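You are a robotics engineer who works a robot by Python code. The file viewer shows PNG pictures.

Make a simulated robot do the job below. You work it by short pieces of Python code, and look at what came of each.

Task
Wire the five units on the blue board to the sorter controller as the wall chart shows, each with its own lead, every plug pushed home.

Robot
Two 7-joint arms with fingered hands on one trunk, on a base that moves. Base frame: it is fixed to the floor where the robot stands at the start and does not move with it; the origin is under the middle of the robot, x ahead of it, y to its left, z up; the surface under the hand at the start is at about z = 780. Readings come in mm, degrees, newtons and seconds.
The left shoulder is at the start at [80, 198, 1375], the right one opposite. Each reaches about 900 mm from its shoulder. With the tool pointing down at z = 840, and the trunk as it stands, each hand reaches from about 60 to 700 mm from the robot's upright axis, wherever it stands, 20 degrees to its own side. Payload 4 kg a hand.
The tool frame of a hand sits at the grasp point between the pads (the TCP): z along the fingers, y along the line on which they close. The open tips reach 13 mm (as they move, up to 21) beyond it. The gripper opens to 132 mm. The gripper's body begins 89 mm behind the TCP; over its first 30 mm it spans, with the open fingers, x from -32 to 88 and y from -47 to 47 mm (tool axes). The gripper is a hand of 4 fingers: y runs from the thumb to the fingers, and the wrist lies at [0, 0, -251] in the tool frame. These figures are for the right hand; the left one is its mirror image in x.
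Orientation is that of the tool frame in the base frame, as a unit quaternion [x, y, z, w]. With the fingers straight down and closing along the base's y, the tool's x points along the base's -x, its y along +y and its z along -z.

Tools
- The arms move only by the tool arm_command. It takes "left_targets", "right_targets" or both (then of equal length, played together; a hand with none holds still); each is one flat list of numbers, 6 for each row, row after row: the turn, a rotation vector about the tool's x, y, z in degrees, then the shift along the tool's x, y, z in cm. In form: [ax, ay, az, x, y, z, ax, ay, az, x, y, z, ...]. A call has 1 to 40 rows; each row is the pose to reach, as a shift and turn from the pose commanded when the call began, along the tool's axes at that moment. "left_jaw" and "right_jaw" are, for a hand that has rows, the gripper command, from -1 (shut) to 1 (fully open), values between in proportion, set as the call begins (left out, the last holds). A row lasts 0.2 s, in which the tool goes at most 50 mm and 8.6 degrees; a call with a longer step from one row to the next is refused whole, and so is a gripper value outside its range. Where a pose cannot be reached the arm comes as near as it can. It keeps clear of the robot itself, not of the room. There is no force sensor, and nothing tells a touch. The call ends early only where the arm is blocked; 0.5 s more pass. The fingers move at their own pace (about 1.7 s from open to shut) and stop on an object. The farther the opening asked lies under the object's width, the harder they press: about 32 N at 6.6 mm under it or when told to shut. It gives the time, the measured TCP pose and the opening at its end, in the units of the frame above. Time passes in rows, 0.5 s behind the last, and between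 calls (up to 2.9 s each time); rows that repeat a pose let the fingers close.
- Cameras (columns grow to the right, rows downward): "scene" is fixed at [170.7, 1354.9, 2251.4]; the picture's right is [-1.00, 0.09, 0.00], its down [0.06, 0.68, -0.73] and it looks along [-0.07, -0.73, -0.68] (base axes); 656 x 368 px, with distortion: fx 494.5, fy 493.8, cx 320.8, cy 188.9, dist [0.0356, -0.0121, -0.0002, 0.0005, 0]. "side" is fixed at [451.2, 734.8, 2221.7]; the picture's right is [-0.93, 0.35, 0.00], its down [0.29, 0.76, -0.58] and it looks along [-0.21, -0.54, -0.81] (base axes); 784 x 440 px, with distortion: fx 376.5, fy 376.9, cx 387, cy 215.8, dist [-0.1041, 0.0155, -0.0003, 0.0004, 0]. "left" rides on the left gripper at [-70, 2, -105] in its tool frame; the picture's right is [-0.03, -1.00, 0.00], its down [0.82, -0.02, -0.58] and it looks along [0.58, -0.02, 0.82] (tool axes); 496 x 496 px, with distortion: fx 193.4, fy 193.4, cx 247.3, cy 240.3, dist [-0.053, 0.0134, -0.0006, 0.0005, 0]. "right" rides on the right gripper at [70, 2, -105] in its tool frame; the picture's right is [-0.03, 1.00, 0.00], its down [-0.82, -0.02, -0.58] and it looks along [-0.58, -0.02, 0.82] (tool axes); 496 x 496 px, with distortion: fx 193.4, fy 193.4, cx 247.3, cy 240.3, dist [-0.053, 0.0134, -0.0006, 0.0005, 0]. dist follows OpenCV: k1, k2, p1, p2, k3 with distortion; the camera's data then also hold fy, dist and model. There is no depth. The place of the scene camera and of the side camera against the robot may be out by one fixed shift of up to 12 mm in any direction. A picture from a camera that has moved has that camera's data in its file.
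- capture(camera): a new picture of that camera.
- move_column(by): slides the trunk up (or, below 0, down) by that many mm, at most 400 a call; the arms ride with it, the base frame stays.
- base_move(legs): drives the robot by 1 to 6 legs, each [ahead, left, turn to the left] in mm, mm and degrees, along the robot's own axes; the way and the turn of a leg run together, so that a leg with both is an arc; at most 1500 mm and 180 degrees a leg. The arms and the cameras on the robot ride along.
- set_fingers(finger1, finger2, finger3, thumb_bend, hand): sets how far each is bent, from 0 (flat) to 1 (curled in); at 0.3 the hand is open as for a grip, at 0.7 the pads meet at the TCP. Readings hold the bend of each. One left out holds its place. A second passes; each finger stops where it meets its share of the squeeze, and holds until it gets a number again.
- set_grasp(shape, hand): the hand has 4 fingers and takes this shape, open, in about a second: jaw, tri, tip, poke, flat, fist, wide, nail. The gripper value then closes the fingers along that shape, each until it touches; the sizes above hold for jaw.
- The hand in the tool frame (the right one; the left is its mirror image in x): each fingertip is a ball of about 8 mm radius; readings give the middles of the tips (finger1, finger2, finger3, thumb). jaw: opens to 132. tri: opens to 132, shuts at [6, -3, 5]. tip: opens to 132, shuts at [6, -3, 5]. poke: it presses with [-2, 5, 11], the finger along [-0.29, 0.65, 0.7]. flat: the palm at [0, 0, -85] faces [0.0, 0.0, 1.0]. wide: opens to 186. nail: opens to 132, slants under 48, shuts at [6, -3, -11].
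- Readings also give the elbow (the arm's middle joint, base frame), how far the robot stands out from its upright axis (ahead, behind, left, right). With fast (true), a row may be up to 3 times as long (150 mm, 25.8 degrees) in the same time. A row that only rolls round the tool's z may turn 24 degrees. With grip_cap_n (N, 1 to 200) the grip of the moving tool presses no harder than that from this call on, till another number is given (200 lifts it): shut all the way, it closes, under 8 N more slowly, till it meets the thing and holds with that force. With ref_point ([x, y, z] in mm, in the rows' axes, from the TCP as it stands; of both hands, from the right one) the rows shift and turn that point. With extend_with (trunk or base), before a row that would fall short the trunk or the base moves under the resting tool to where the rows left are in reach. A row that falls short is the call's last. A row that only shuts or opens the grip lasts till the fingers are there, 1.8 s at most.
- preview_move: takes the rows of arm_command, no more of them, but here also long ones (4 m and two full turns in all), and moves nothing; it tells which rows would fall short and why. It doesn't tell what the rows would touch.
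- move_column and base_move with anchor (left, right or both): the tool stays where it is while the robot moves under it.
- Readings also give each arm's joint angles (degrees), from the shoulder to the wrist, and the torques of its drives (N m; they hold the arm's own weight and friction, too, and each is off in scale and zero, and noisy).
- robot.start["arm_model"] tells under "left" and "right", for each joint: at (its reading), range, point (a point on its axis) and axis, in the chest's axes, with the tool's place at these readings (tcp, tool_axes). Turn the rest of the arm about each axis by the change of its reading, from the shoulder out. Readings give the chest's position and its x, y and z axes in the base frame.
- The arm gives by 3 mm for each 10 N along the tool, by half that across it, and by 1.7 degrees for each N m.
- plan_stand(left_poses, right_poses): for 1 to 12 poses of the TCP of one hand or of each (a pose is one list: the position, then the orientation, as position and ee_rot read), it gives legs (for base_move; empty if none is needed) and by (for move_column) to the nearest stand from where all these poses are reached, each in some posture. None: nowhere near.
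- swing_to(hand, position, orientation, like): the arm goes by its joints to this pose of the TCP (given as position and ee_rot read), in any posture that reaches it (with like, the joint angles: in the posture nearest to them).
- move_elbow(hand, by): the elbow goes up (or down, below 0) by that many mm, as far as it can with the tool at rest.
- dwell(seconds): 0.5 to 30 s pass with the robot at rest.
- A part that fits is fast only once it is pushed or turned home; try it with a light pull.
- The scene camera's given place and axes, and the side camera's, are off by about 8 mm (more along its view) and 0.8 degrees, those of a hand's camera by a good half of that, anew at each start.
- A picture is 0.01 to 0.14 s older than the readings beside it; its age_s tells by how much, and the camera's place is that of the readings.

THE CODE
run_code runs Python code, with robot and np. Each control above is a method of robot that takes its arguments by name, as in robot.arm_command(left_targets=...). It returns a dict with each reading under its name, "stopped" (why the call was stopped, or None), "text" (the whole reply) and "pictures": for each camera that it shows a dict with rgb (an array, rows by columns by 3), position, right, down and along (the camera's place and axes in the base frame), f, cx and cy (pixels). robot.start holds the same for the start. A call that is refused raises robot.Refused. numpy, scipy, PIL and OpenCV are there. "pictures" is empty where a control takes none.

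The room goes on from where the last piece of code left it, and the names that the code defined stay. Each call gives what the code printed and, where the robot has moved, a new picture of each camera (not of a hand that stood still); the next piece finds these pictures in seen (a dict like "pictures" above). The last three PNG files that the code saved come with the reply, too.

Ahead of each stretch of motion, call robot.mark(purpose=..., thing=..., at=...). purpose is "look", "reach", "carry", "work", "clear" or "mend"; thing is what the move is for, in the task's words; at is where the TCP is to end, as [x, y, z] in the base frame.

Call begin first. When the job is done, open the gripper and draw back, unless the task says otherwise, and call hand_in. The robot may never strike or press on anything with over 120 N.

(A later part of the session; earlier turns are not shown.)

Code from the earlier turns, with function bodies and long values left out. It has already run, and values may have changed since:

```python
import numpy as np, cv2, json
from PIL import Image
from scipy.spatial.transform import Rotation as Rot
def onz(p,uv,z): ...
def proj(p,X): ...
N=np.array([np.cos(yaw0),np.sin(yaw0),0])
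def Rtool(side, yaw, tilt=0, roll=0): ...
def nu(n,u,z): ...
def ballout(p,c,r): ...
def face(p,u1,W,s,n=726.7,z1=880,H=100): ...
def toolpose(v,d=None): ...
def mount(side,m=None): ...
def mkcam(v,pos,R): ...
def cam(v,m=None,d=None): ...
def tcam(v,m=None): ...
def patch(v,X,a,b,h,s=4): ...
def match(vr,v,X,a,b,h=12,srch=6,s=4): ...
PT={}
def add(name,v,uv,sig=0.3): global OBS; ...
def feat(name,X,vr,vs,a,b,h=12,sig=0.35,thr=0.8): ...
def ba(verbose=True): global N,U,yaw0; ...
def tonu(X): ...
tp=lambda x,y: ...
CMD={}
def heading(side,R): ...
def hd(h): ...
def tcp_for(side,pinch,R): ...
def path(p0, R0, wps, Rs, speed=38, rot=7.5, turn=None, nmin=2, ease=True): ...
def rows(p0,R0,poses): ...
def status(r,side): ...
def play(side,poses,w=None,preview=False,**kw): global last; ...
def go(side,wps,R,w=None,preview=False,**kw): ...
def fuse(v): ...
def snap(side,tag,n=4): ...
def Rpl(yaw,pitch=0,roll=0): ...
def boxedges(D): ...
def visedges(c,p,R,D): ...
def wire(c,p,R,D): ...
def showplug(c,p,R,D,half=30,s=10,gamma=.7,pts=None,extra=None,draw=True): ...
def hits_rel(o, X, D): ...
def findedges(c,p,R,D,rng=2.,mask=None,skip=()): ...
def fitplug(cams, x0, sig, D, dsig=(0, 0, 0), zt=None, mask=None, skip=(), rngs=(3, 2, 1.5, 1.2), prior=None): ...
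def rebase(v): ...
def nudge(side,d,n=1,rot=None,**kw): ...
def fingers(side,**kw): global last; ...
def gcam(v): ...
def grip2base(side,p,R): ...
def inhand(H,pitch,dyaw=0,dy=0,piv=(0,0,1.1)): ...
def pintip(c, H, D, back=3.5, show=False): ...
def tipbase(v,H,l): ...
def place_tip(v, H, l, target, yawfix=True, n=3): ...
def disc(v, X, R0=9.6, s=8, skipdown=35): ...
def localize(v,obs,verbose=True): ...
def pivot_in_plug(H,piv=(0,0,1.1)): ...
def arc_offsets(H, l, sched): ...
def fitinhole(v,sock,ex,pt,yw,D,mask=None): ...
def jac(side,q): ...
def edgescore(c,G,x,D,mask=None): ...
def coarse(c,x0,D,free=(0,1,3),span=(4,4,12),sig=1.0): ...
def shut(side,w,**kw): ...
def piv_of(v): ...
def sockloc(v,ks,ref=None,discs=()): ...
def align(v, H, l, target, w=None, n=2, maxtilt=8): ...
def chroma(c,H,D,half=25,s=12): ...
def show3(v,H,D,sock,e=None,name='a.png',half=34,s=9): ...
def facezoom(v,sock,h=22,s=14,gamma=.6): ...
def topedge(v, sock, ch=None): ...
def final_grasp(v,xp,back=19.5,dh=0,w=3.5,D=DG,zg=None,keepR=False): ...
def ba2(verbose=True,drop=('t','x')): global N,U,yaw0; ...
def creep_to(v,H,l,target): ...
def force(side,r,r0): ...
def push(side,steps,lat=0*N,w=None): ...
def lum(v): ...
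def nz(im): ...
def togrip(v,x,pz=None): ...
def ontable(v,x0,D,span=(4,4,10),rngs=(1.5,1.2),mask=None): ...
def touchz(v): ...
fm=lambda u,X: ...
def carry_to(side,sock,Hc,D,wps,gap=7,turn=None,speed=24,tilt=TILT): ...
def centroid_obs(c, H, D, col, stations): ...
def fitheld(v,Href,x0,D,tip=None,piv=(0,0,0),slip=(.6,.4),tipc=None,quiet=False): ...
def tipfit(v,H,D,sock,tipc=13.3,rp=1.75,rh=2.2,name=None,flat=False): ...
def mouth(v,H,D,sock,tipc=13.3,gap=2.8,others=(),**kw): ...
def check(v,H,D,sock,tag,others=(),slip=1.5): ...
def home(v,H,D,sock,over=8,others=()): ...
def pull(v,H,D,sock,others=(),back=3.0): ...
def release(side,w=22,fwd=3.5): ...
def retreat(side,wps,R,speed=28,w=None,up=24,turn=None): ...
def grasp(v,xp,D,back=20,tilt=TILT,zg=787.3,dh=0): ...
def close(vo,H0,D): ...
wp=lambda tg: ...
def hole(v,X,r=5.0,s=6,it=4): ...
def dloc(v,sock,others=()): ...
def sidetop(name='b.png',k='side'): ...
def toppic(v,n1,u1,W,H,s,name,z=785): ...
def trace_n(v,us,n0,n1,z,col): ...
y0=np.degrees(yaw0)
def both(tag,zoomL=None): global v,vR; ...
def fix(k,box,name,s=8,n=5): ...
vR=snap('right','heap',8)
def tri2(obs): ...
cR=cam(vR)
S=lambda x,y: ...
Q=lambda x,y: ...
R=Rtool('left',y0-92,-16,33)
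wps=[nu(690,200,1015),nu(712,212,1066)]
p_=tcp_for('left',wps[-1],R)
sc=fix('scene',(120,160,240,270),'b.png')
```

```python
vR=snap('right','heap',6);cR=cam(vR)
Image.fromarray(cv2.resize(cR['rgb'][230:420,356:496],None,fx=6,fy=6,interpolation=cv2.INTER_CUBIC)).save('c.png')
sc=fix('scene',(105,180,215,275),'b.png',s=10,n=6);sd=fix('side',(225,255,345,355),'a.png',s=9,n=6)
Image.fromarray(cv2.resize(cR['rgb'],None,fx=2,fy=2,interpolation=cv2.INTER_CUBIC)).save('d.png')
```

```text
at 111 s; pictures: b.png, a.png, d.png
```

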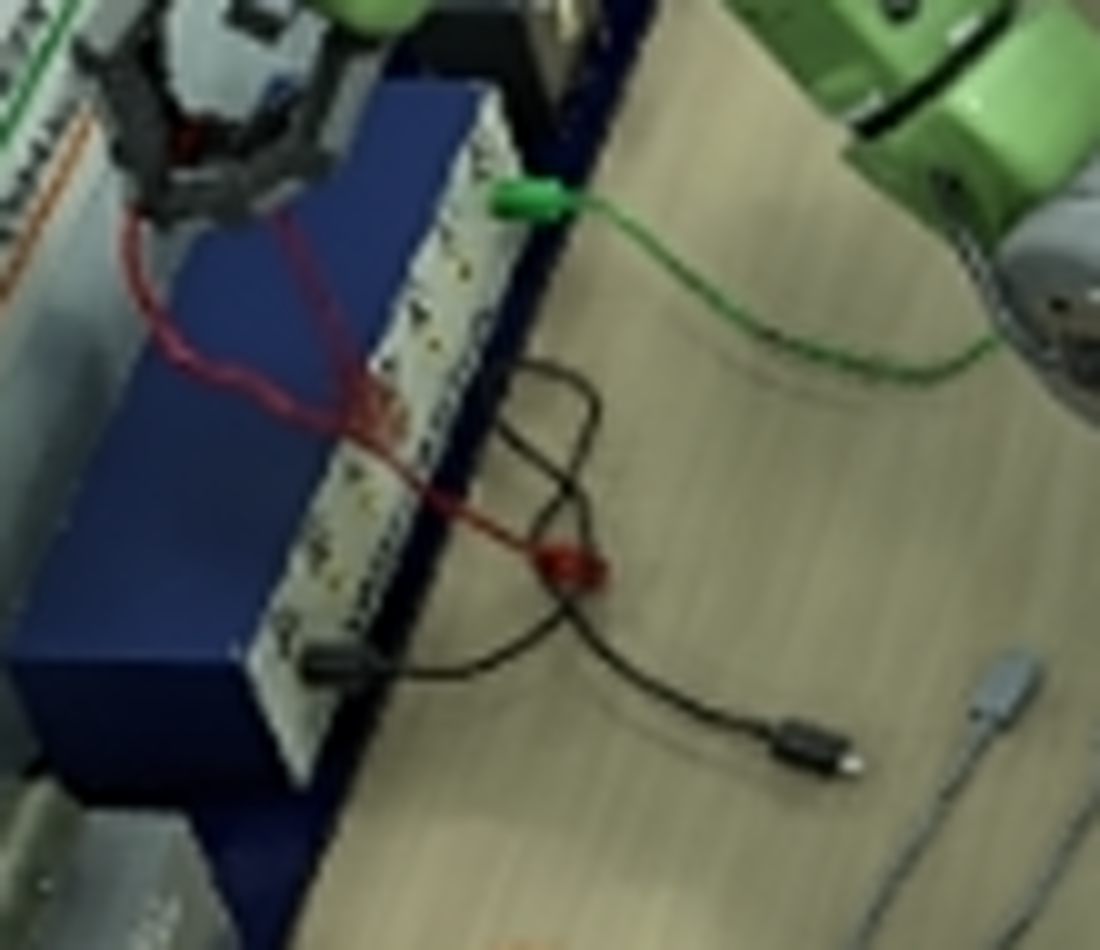

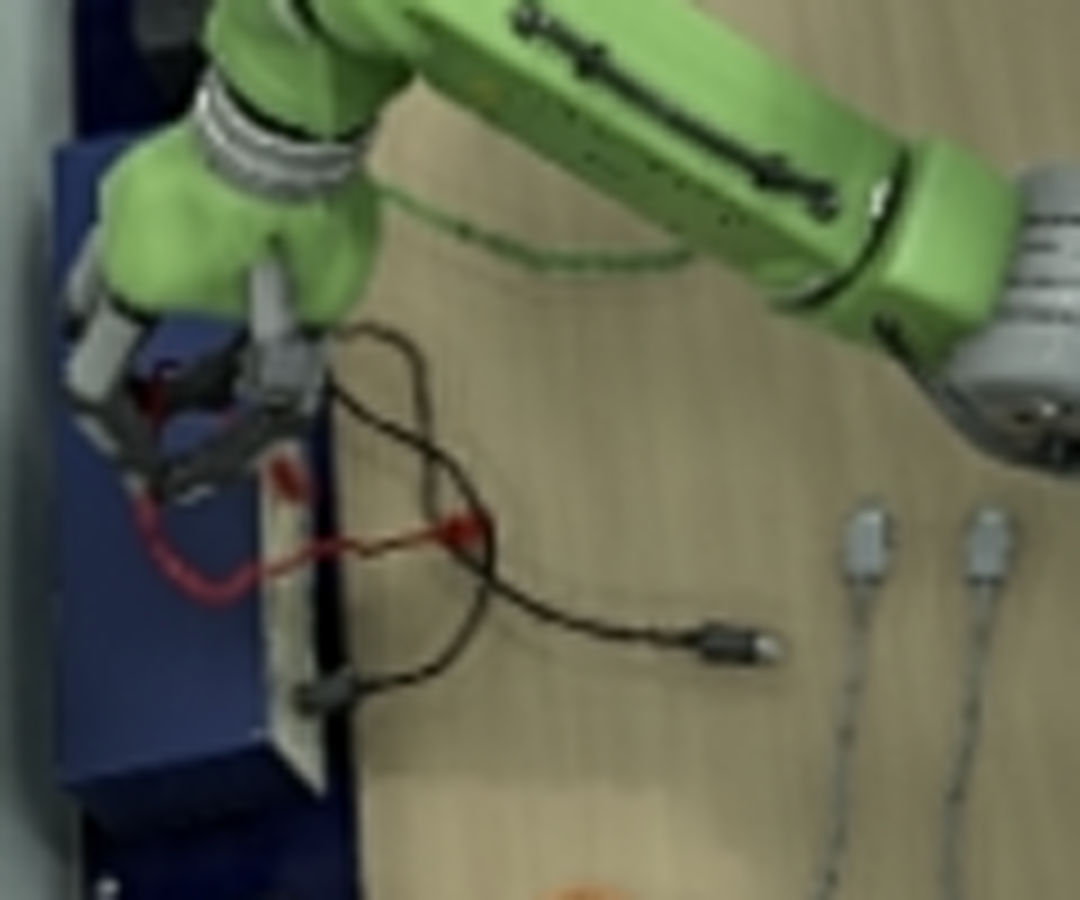

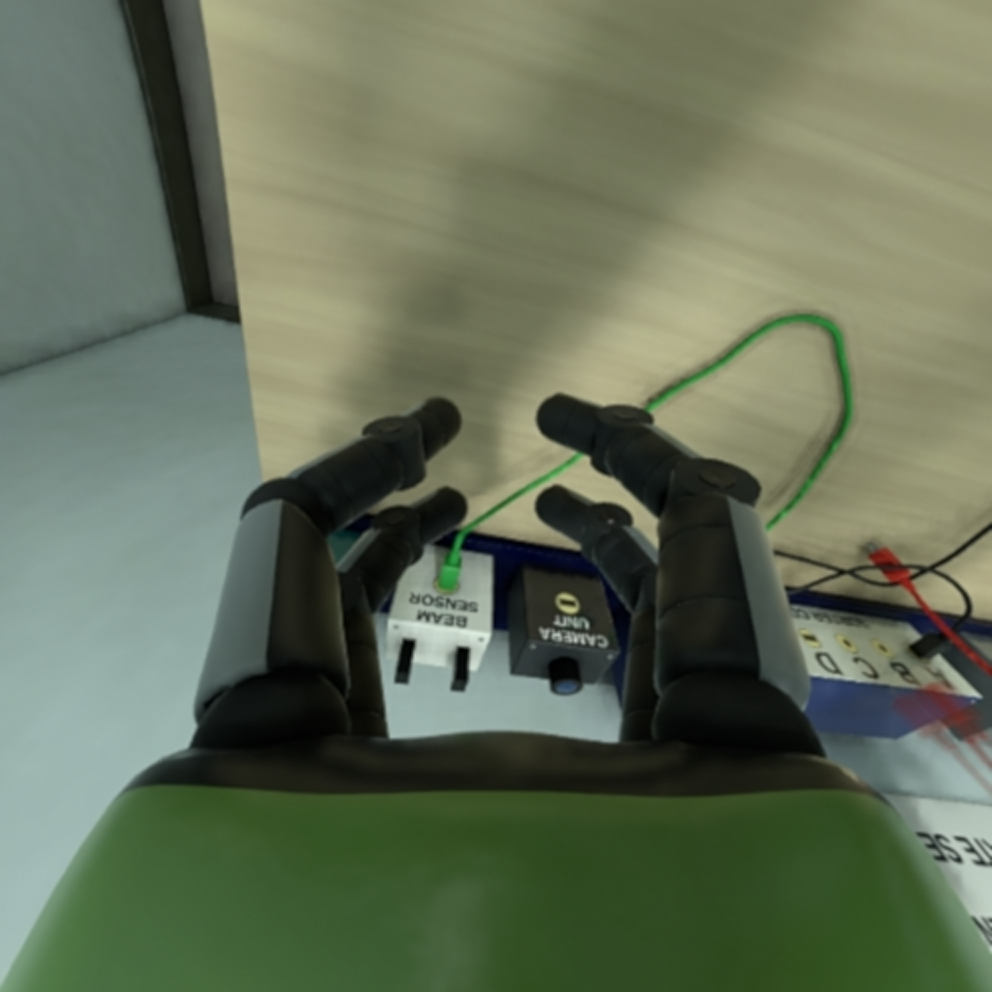

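```python
P_=lambda x,y:(105+x/10-.5,180+y/10-.5);D_=lambda x,y:(225+x/9-.5,255+y/9-.5)
print('r2',tri2([(sc,P_(570,570)),(cR,(442,281)),(sd,D_(458,530))]))
print('r1',tri2([(sc,P_(372,410)),(cR,(470,355)),(sd,D_(288,478))]))
print('k2',tri2([(sc,P_(810,750)),(sd,D_(728,645))]),tonu(onz(sd,np.array(D_(728,645)),786)).round(),tonu(onz(sc,np.array(P_(810,750)),786)).round())
print('cross1',tri2([(sc,P_(568,605)),(cR,(246+878/4,100+735/4)),(sd,D_(488,580))]))
print('cross2',tri2([(sc,P_(572,488)),(cR,(246+710/4,100+745/4)),(sd,D_(430,450))]))
def multi(side,keys,speed=24,rot=7.0):
    # smooth path through (pinch point, orientation) keys
    p0,R0=CMD[side];g0=grip2base(side,p0,R0)[0]
    P=np.array([g0]+[k[0] for k in keys]);V=np.array([np.zeros(3)]+[Rot.from_matrix(k[1]@R0.T).as_rotvec() for k in keys])
    X=np.c_[P,V*np.degrees(1)*speed/rot]
    for _ in range(4):
        q=[X[0]]
        for i in range(len(X)-1):
            a,b=X[i],X[i+1]
            if i>0:q.append(.75*a+.25*b)
            if i<len(X)-2:q.append(.25*a+.75*b)
        X=np.array(q+[X[-1]])
    d=np.diff(X,axis=0);s=np.r_[0,np.cumsum(np.maximum(np.linalg.norm(d[:,:3],axis=1),np.linalg.norm(d[:,3:],axis=1)))]+np.arange(len(X))*1e-9
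    n=int(np.ceil(1.25*s[-1]/speed));t=np.arange(1,n+1)/n;a=.18;vm=1/(1-a)
    t=np.where(t<a,vm*t*t/2/a,np.where(t>1-a,1-vm*(1-t)**2/2/a,vm*(t-a/2)));out=[]
    for x in t:
        y=np.array([np.interp(x*s[-1],s,X[:,j]) for j in range(6)]);R=Rot.from_rotvec(np.radians(y[3:]*rot/speed)).as_matrix()@R0
        out.append((tcp_for(side,y[:3],R),R))
    return out
for roll in (40,50,60):
    ks=[(nu(712,205,1125),Rtool('left',y0-92,-10,roll-3)),(nu(640,150,1125),Rtool('left',y0-92,-5,roll)),(nu(590,135,1075),Rtool('left',y0-92,-5,roll)),(nu(490,125,960),Rtool('left',y0-92,-5,roll-5)),(nu(400,120,850),Rtool('left',y0-92,-5,15))]
    ps=multi('left',ks);print(roll,len(ps),play('left',ps,preview=True)['text'][:420])
```

```text
r2 (array([651., 151., 812.]), [17.9, 7.1, 17.4])
r1 (array([701., 157., 905.]), [17.5, 7.0, 15.0])
k2 (array([528., 262., 868.]), [10.2, 10.2]) [549. 236. 786.] [552. 191. 786.]
cross1 (array([640., 180., 822.]), [19.6, 7.3, 18.5])
cross2 (array([660., 115., 821.]), [17.0, 5.4, 16.7])
40 27 every row is in reach
left fingertips at the last pose, as now bent (base frame): [[412.0, 100.0, 851.0], [409.0, 65.0, 848.0], [415.0, 63.0, 850.0], [419.0, 99.0, 852.0]]
50 27 every row is in reach
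left fingertips at the last pose, as now bent (base frame): [[412.0, 100.0, 851.0], [409.0, 65.0, 848.0], [415.0, 63.0, 850.0], [419.0, 99.0, 852.0]]
60 28 every row is in reach
left fingertips at the last pose, as now bent (base frame): [[412.0, 100.0, 851.0], [409.0, 65.0, 848.0], [415.0, 63.0, 850.0], [419.0, 99.0, 852.0]]
at 114 s; pictures: scene, side
```

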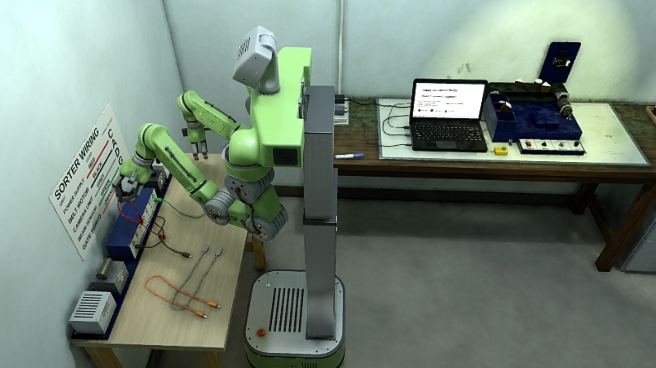

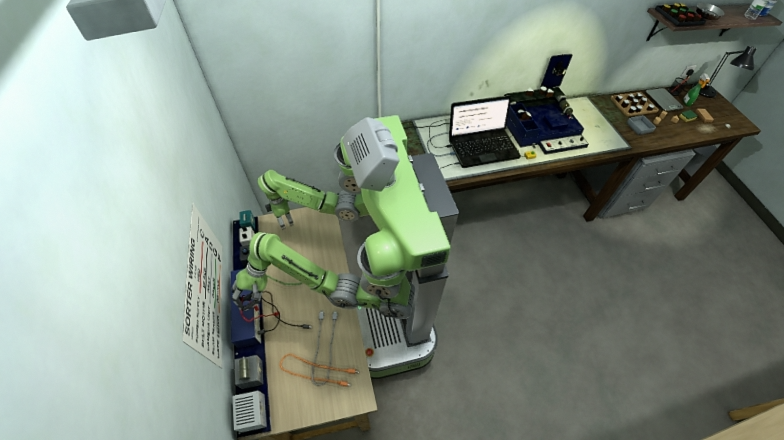

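```python
ks=[(nu(716,212,1130),Rtool('left',y0-92,-12,37)),(nu(670,195,1135),Rtool('left',y0-92,-8,40)),(nu(620,175,1110),Rtool('left',y0-92,-5,40))]
ps=multi('left',ks,speed=15);print(len(ps),play('left',ps,preview=True)['text'][:200])
robot.mark(purpose='carry',thing='red lead, to the free middle of the table',at=ps[-1][0].tolist())
play('left',ps)
vR=snap('right','heap',2);cR=cam(vR);v=snap('left','red hangs',2)
Image.fromarray(cv2.resize(cR['rgb'],None,fx=2,fy=2,interpolation=cv2.INTER_CUBIC)).save('c.png')
sc=fix('scene',(105,180,215,275),'b.png',s=10,n=2);sd=fix('side',(225,255,345,355),'a.png',s=9,n=2)
```

```text
14 every row is in reach
left fingertips at the last pose, as now bent (base frame): [[637.0, 124.0, 1108.0], [634.0, 88.0, 1107.0], [640.0, 87.0, 1112.0], [642.0, 123.0, 1113.0]]
t=116.9 stop=None left pinch nu=[ 618.65  173.75 1109.4 ] head=-96.78 zax=[ 0.6457  0.0659 -0.7607] w=0.0 meas-cmd=[-1.29 -1.26 -0.52] rot=[ 0.31 -0.18 -0.26]
  tips [[-17.3, 5.1, 5.2], [17.6, 3.2, 5.4], [18.1, -4.1, 4.7], [-17.4, -2.3, 4.1]] bend [0.71, 0.72, 0.72, 0.7]
  q [-34.7, -34.2, 91.3, 94.2, 86.8, 154.5, -51.8] tau [-0.1, 5.05, 10.88, 4.02, -0.33, -0.34, -0.04] chest z 1256.1
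at 119 s; pictures: scene, left, side, c.png, b.png, a.png
```

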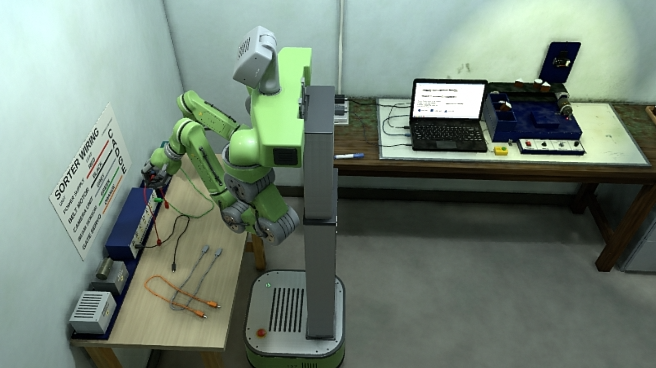

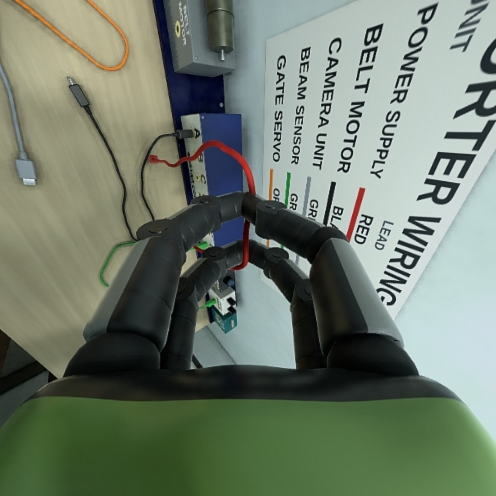

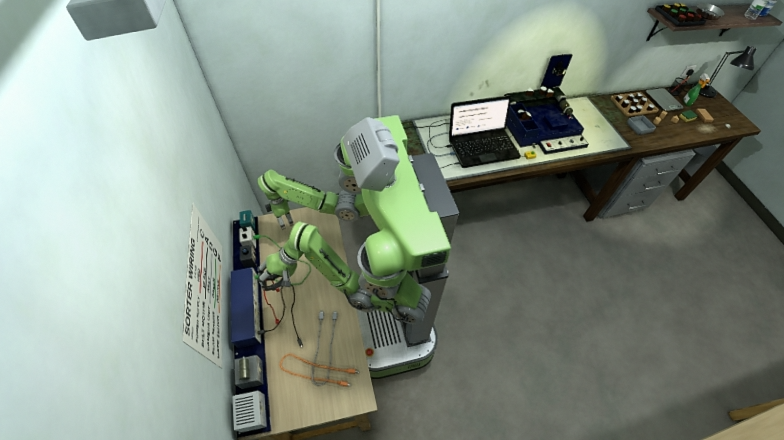

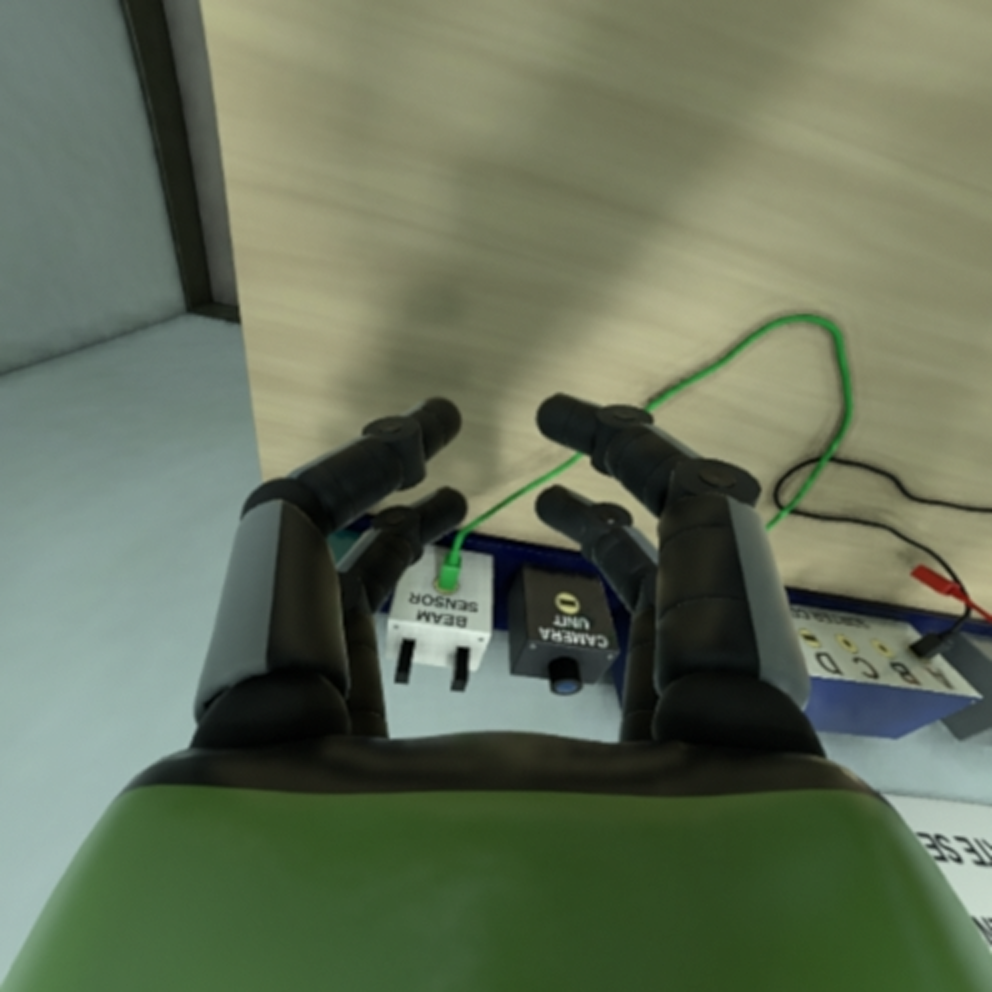

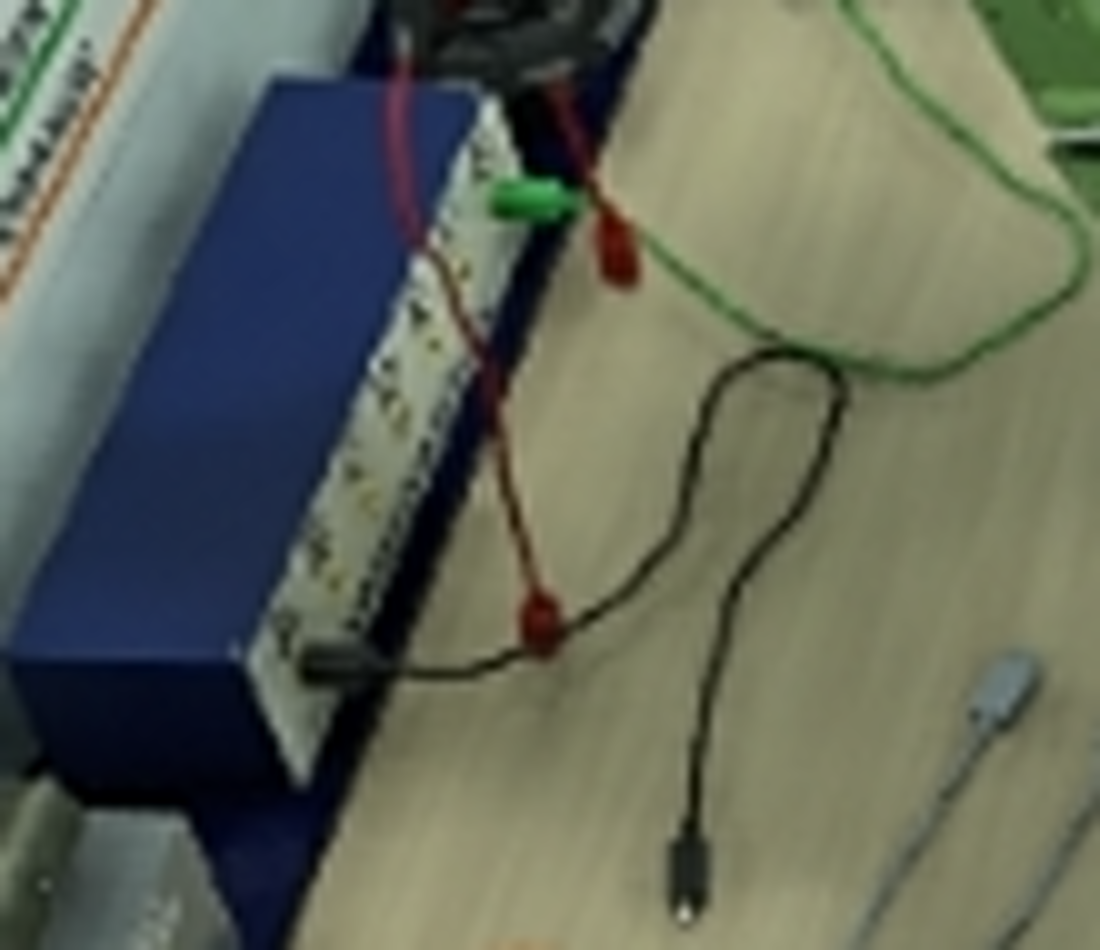

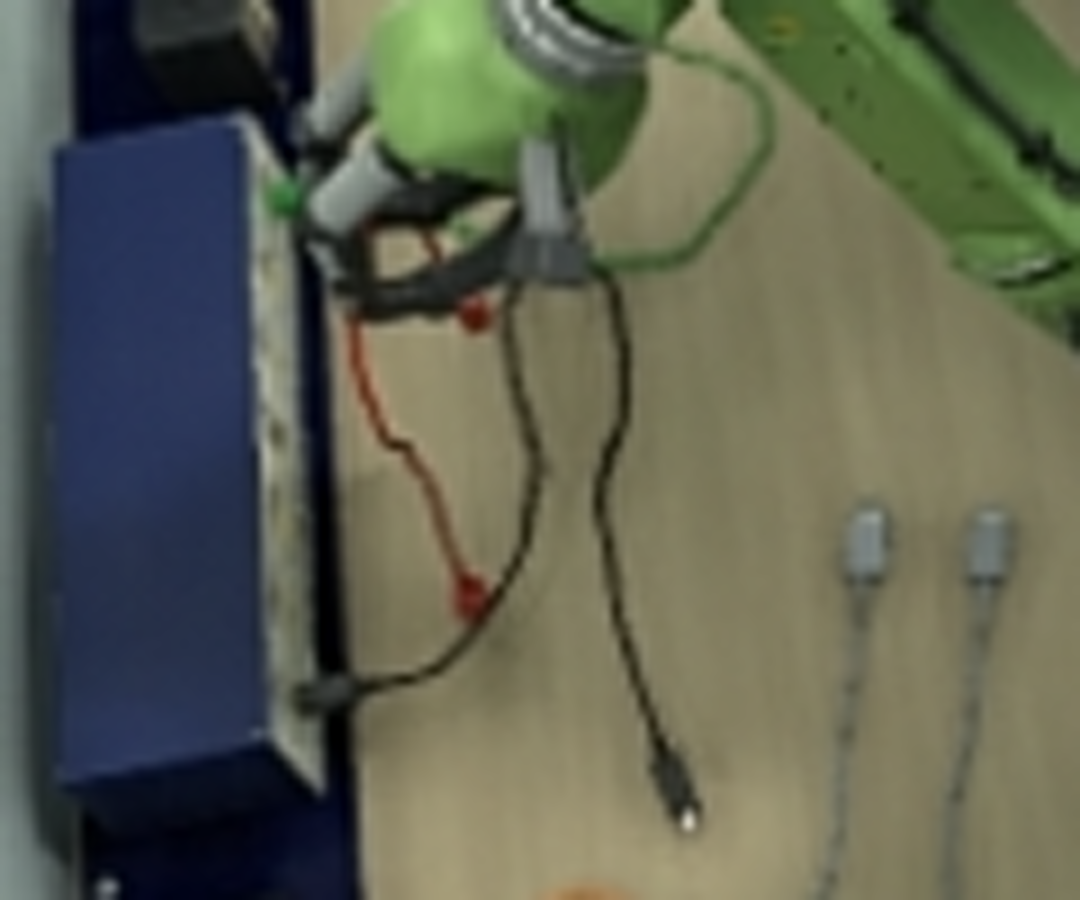

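```python
v=snap('left','red hangs',3);vR=snap('right','heap',3);cR=cam(vR);cL=cam(v)
sc=fix('scene',(105,180,215,275),'b.png',s=10,n=2);sd=fix('side',(225,255,345,355),'a.png',s=9,n=2)
print('r2',tri2([(cL,(153,159)),(cR,(465,289))]),tri2([(cL,(153,159)),(cR,(465,289)),(sd,D_(470,597))]))
print('r1',tri2([(sc,P_(617,253)),(sd,D_(475,315))]),'r2 same pair',tri2([(sc,P_(542,623)),(sd,D_(470,597))]))
for k in ('A','G','beam'): print(k,proj(sd,PT[k]-N*13).round(1),proj(sc,PT[k]-N*13).round(1))
print(D_(328,692),P_(338,665),D_(285,195),P_(530,198))
toppic(v,740,520,640,380,2.2,'c.png')
```

```text
r2 (array([654., 203., 809.]), [0.6, 0.6]) (array([653., 202., 810.]), [1.8, 0.9, 1.6])
r1 (array([ 588.,  172., 1027.]), [9.8, 9.8]) r2 same pair (array([626., 232., 898.]), [9.5, 9.5])
A [260.9 332.6] [136.  256.6]
G [258.2 276.9] [155.2 209.7]
beam [256.4 237. ] [168.5 176.7]
(260.94444444444446, 331.3888888888889) (138.3, 246.0) (256.1666666666667, 276.1666666666667) (157.5, 199.3)
at 119 s; pictures: b.png, a.png, c.png
```

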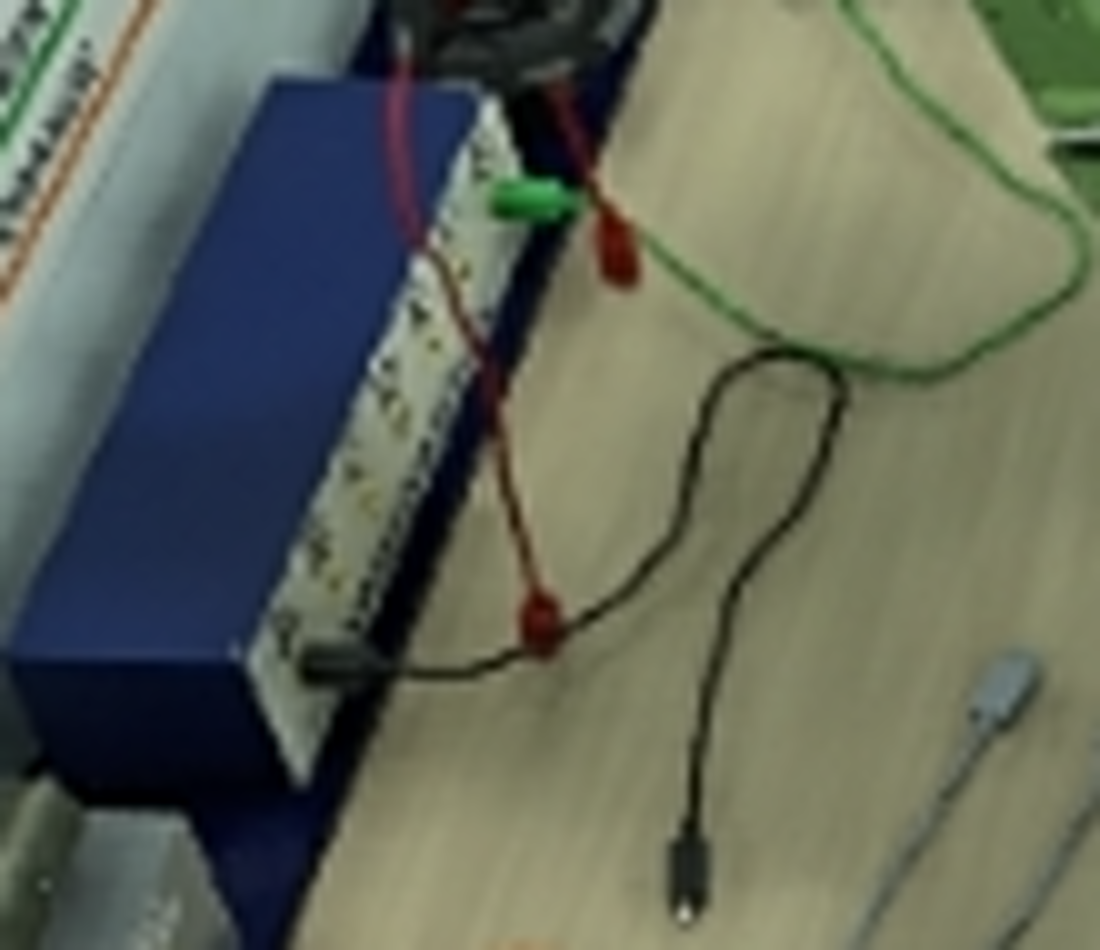

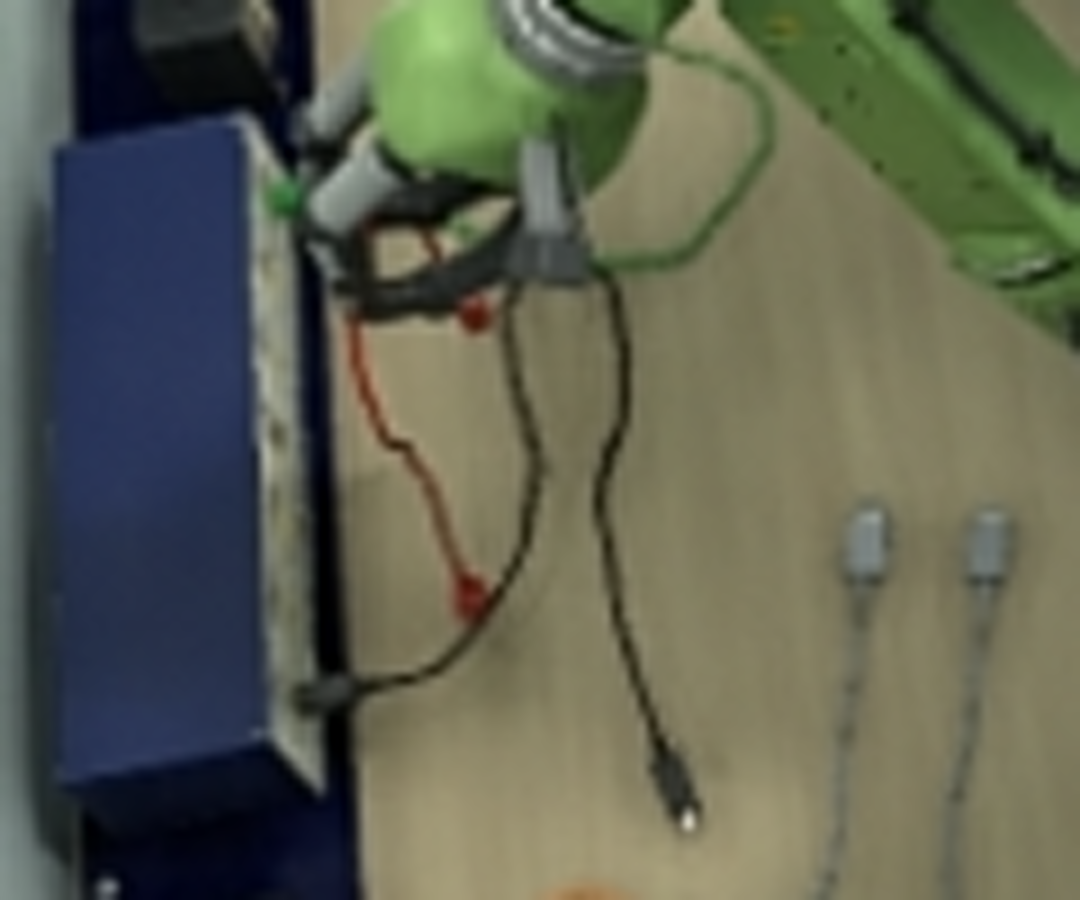

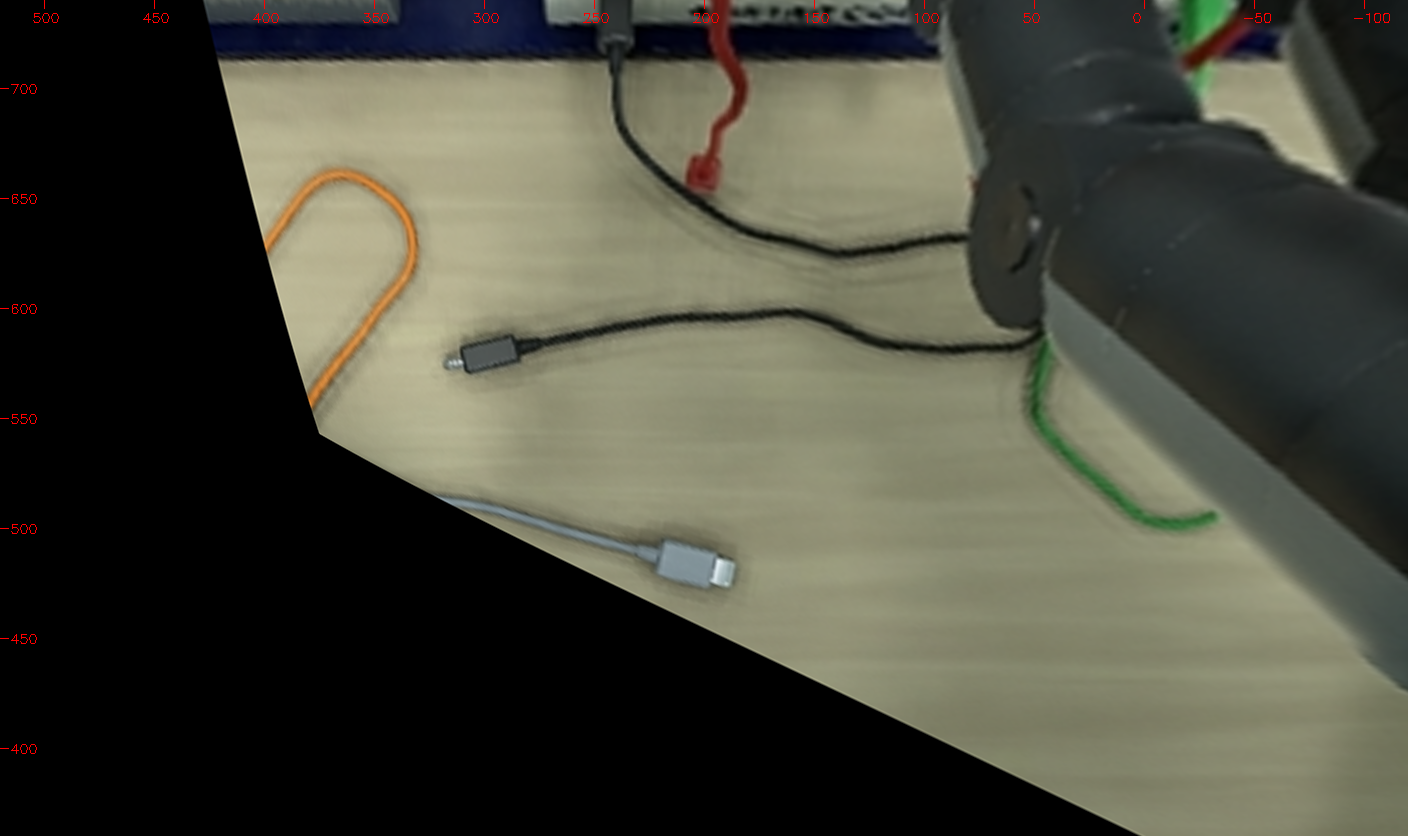

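```python
def fixcam(p,k):
    p=dict(p);d={'scene':(2.3,-10.5),'side':(-1,-1)}[k];p['cx']=p['cx']+d[0];p['cy']=p['cy']+d[1];return p
RL=lambda h,t,r:Rtool('left',y0+h,t,r)
ks=[(nu(672,105,1116),RL(-92,-5,40)),(nu(610,95,1078),RL(-92,-3,40)),(nu(520,65,1022),RL(-92,0,38)),(nu(458,42,965),RL(-92,5,30))]
ps=multi('left',ks,speed=20);pv=play('left',ps,preview=True)['text'];print(len(ps),pv[:400])
ks2=ks+[(nu(412,80,880),RL(-92,0,15)),(nu(400,115,812),RL(-92,-5,0))];print(play('left',multi('left',ks2,speed=22),preview=True)['text'][:400])
if pv.startswith('every'):
    robot.mark(purpose='carry',thing='red lead, to the free middle of the table',at=ps[-1][0].tolist())
    play('left',ps)
    vR=snap('right','heap',2);cR=cam(vR);v=snap('left','red lay',2)
    Image.fromarray(cv2.resize(cR['rgb'],None,fx=2,fy=2,interpolation=cv2.INTER_CUBIC)).save('c.png')
    Image.fromarray(cv2.resize(cam(v)['rgb'],None,fx=2,fy=2,interpolation=cv2.INTER_CUBIC)).save('a.png')
    sc=fix('scene',(115,160,255,275),'b.png',s=8,n=2)
```

```text
21 every row is in reach
left fingertips at the last pose, as now bent (base frame): [[462.0, 15.0, 959.0], [456.0, -21.0, 962.0], [462.0, -22.0, 966.0], [467.0, 13.0, 962.0]]
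every row is in reach
left fingertips at the last pose, as now bent (base frame): [[412.0, 95.0, 814.0], [408.0, 60.0, 811.0], [415.0, 59.0, 811.0], [419.0, 94.0, 814.0]]
t=123.3 stop=None left pinch nu=[455.84  40.73 963.46] head=-102.28 zax=[ 0.4969 -0.1052 -0.8614] w=0.0 meas-cmd=[-2.16 -1.27 -1.56] rot=[-0.04 -0.14 -0.02]
  tips [[-17.3, 5.1, 5.2], [17.6, 3.2, 5.4], [18.1, -4.1, 4.7], [-17.4, -2.3, 4.1]] bend [0.71, 0.72, 0.72, 0.7]
  q [-71.0, -42.8, 69.2, 106.9, 90.2, 149.7, -10.3] tau [-0.21, 2.77, 9.72, 5.37, -0.43, -0.31, -0.03] chest z 1259.5
at 123 s; pictures: scene, left, side, c.png, a.png, b.png
```

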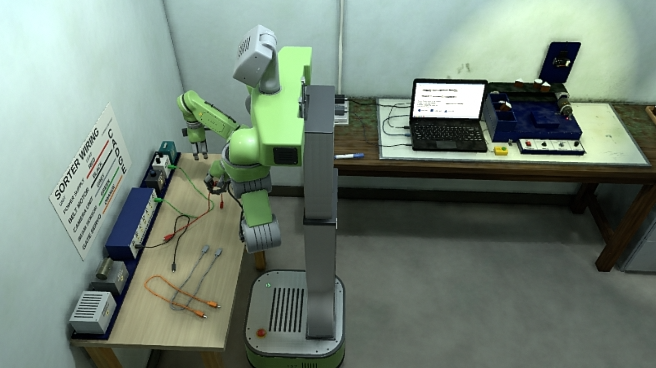

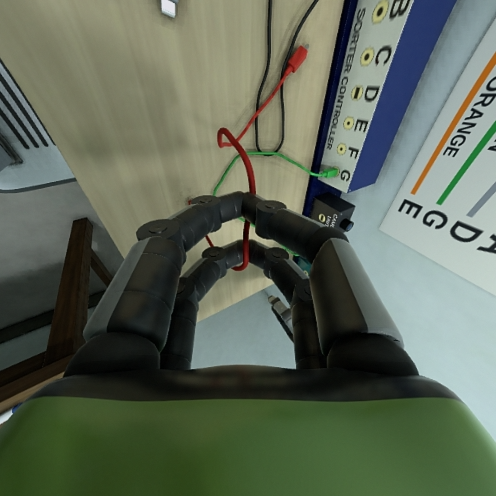

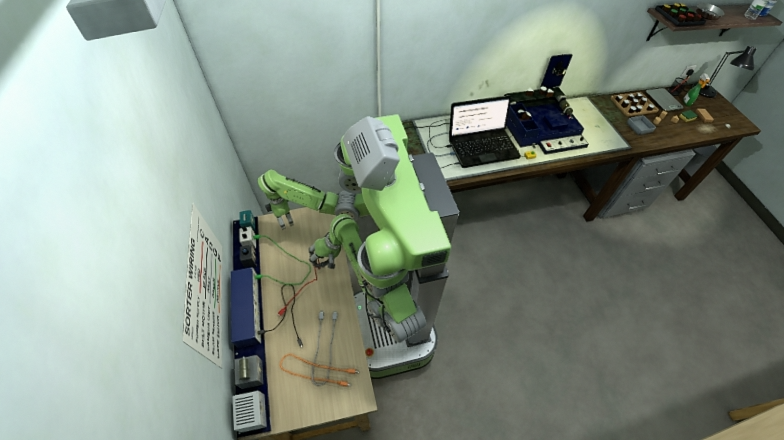

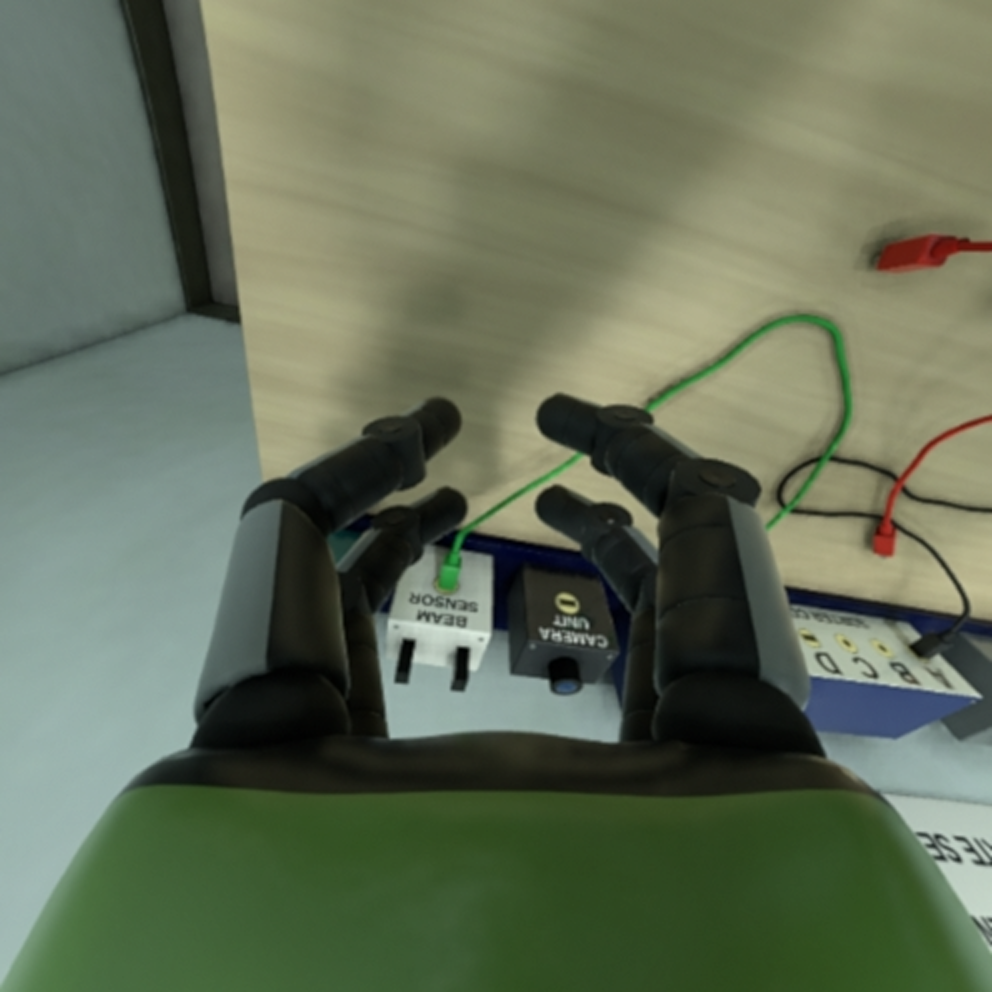

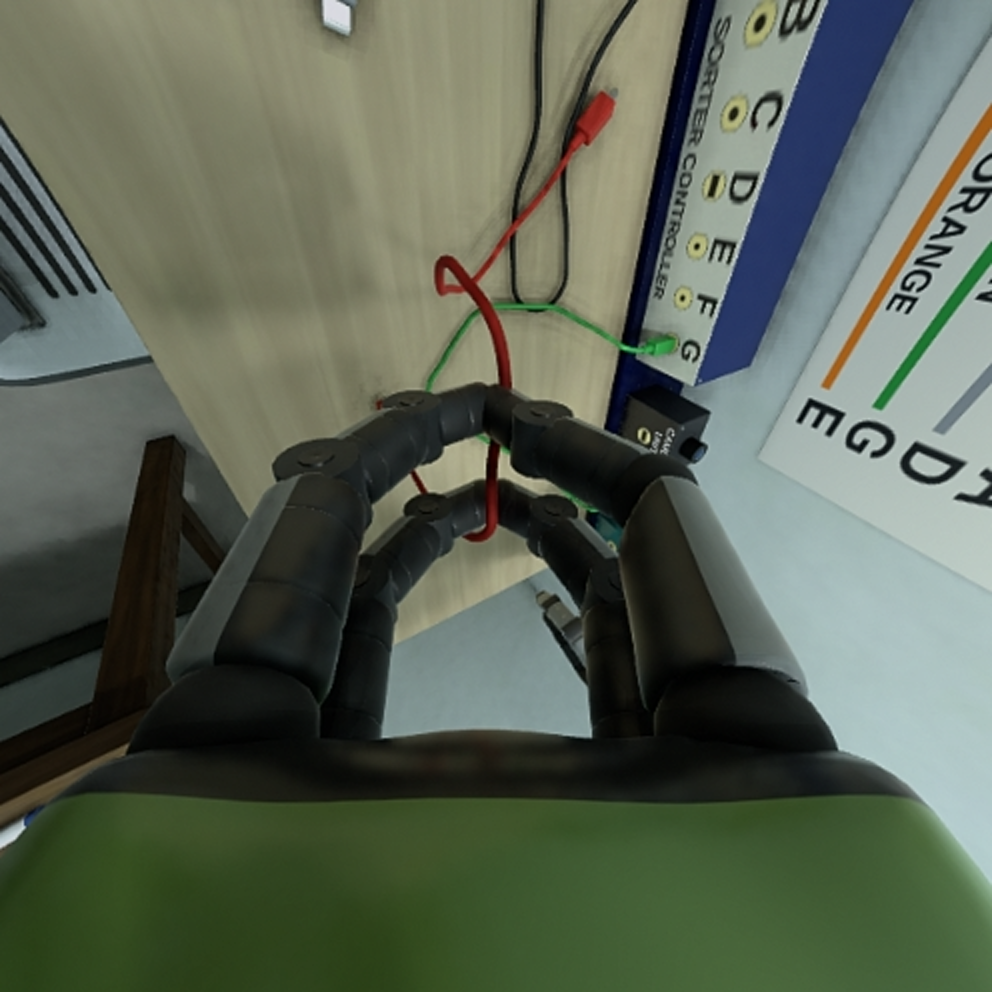

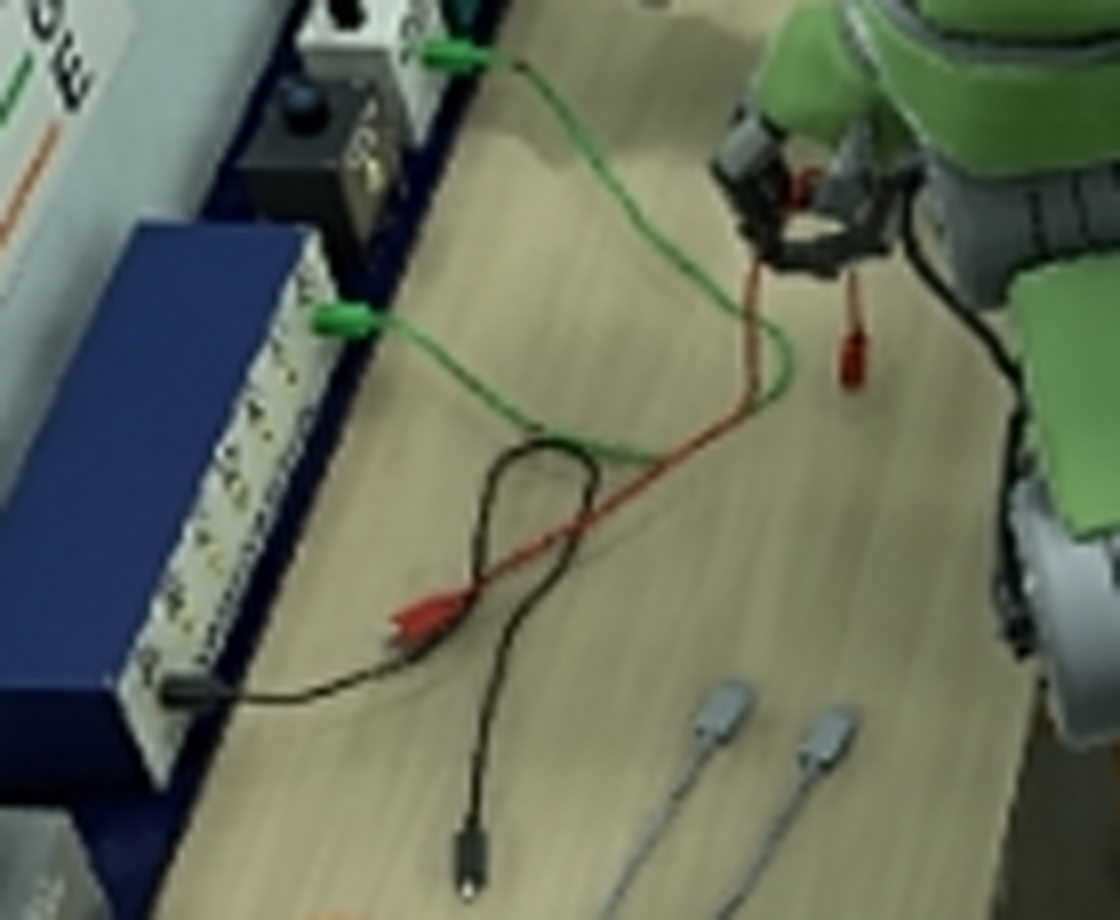

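```python
v=snap('left','red lay',6);cL=cam(v);vR=snap('right','heap',6);cR=cam(vR)
toppic(v,720,260,240,200,5,'a.png',z=788)
toppic(vR,720,260,340,330,3.5,'c.png',z=788)
sd=fixcam(robot.capture(camera='side')['pictures']['side'],'side')
print('r2 body',tri2([(cL,(297,59)),(cR,(441.5,271.5))]),'neck',tri2([(cL,(286,74)),(cR,(443,259))]))
for ks in ([(nu(420,25,1030),RL(-92,5,38))],[(nu(410,20,1025),RL(-92,15,30))],[(nu(400,0,1000),RL(-92,15,28))],[(nu(400,-40,960),RL(-92,15,22))],[(nu(395,-80,880),RL(-92,15,15))]):
    print(tonu(ks[0][0]).round(),play('left',multi('left',ks),preview=True)['text'][:260])
```

```text
r2 body (array([638., 157., 790.]), [1.3, 1.3]) neck (array([618., 141., 789.]), [2.0, 2.0])
[ 420.   25. 1030.] every row is in reach
left fingertips at the last pose, as now bent (base frame): [[422.0, 3.0, 1023.0], [416.0, -33.0, 1027.0], [421.0, -34.0, 1031.0], [427.0, 2.0, 1028.0]]
[ 410.   20. 1025.] every row is in reach
left fingertips at the last pose, as now bent (base frame): [[414.0, -2.0, 1013.0], [405.0, -36.0, 1022.0], [411.0, -37.0, 1026.0], [419.0, -3.0, 1017.0]]
[ 400.   -0. 1000.] every row is in reach
left fingertips at the last pose, as now bent (base frame): [[401.0, -21.0, 988.0], [392.0, -55.0, 997.0], [398.0, -56.0, 1000.0], [406.0, -21.0, 992.0]]
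[400. -40. 960.] every row is in reach
left fingertips at the last pose, as now bent (base frame): [[394.0, -60.0, 948.0], [387.0, -94.0, 957.0], [393.0, -95.0, 960.0], [400.0, -61.0, 952.0]]
[395. -80. 880.] every row is in reach
left fingertips at the last pose, as now bent (base frame): [[383.0, -99.0, 868.0], [376.0, -133.0, 878.0], [383.0, -134.0, 879.0], [389.0, -100.0, 871.0]]
at 123 s; pictures: scene, side, a.png, c.png
```

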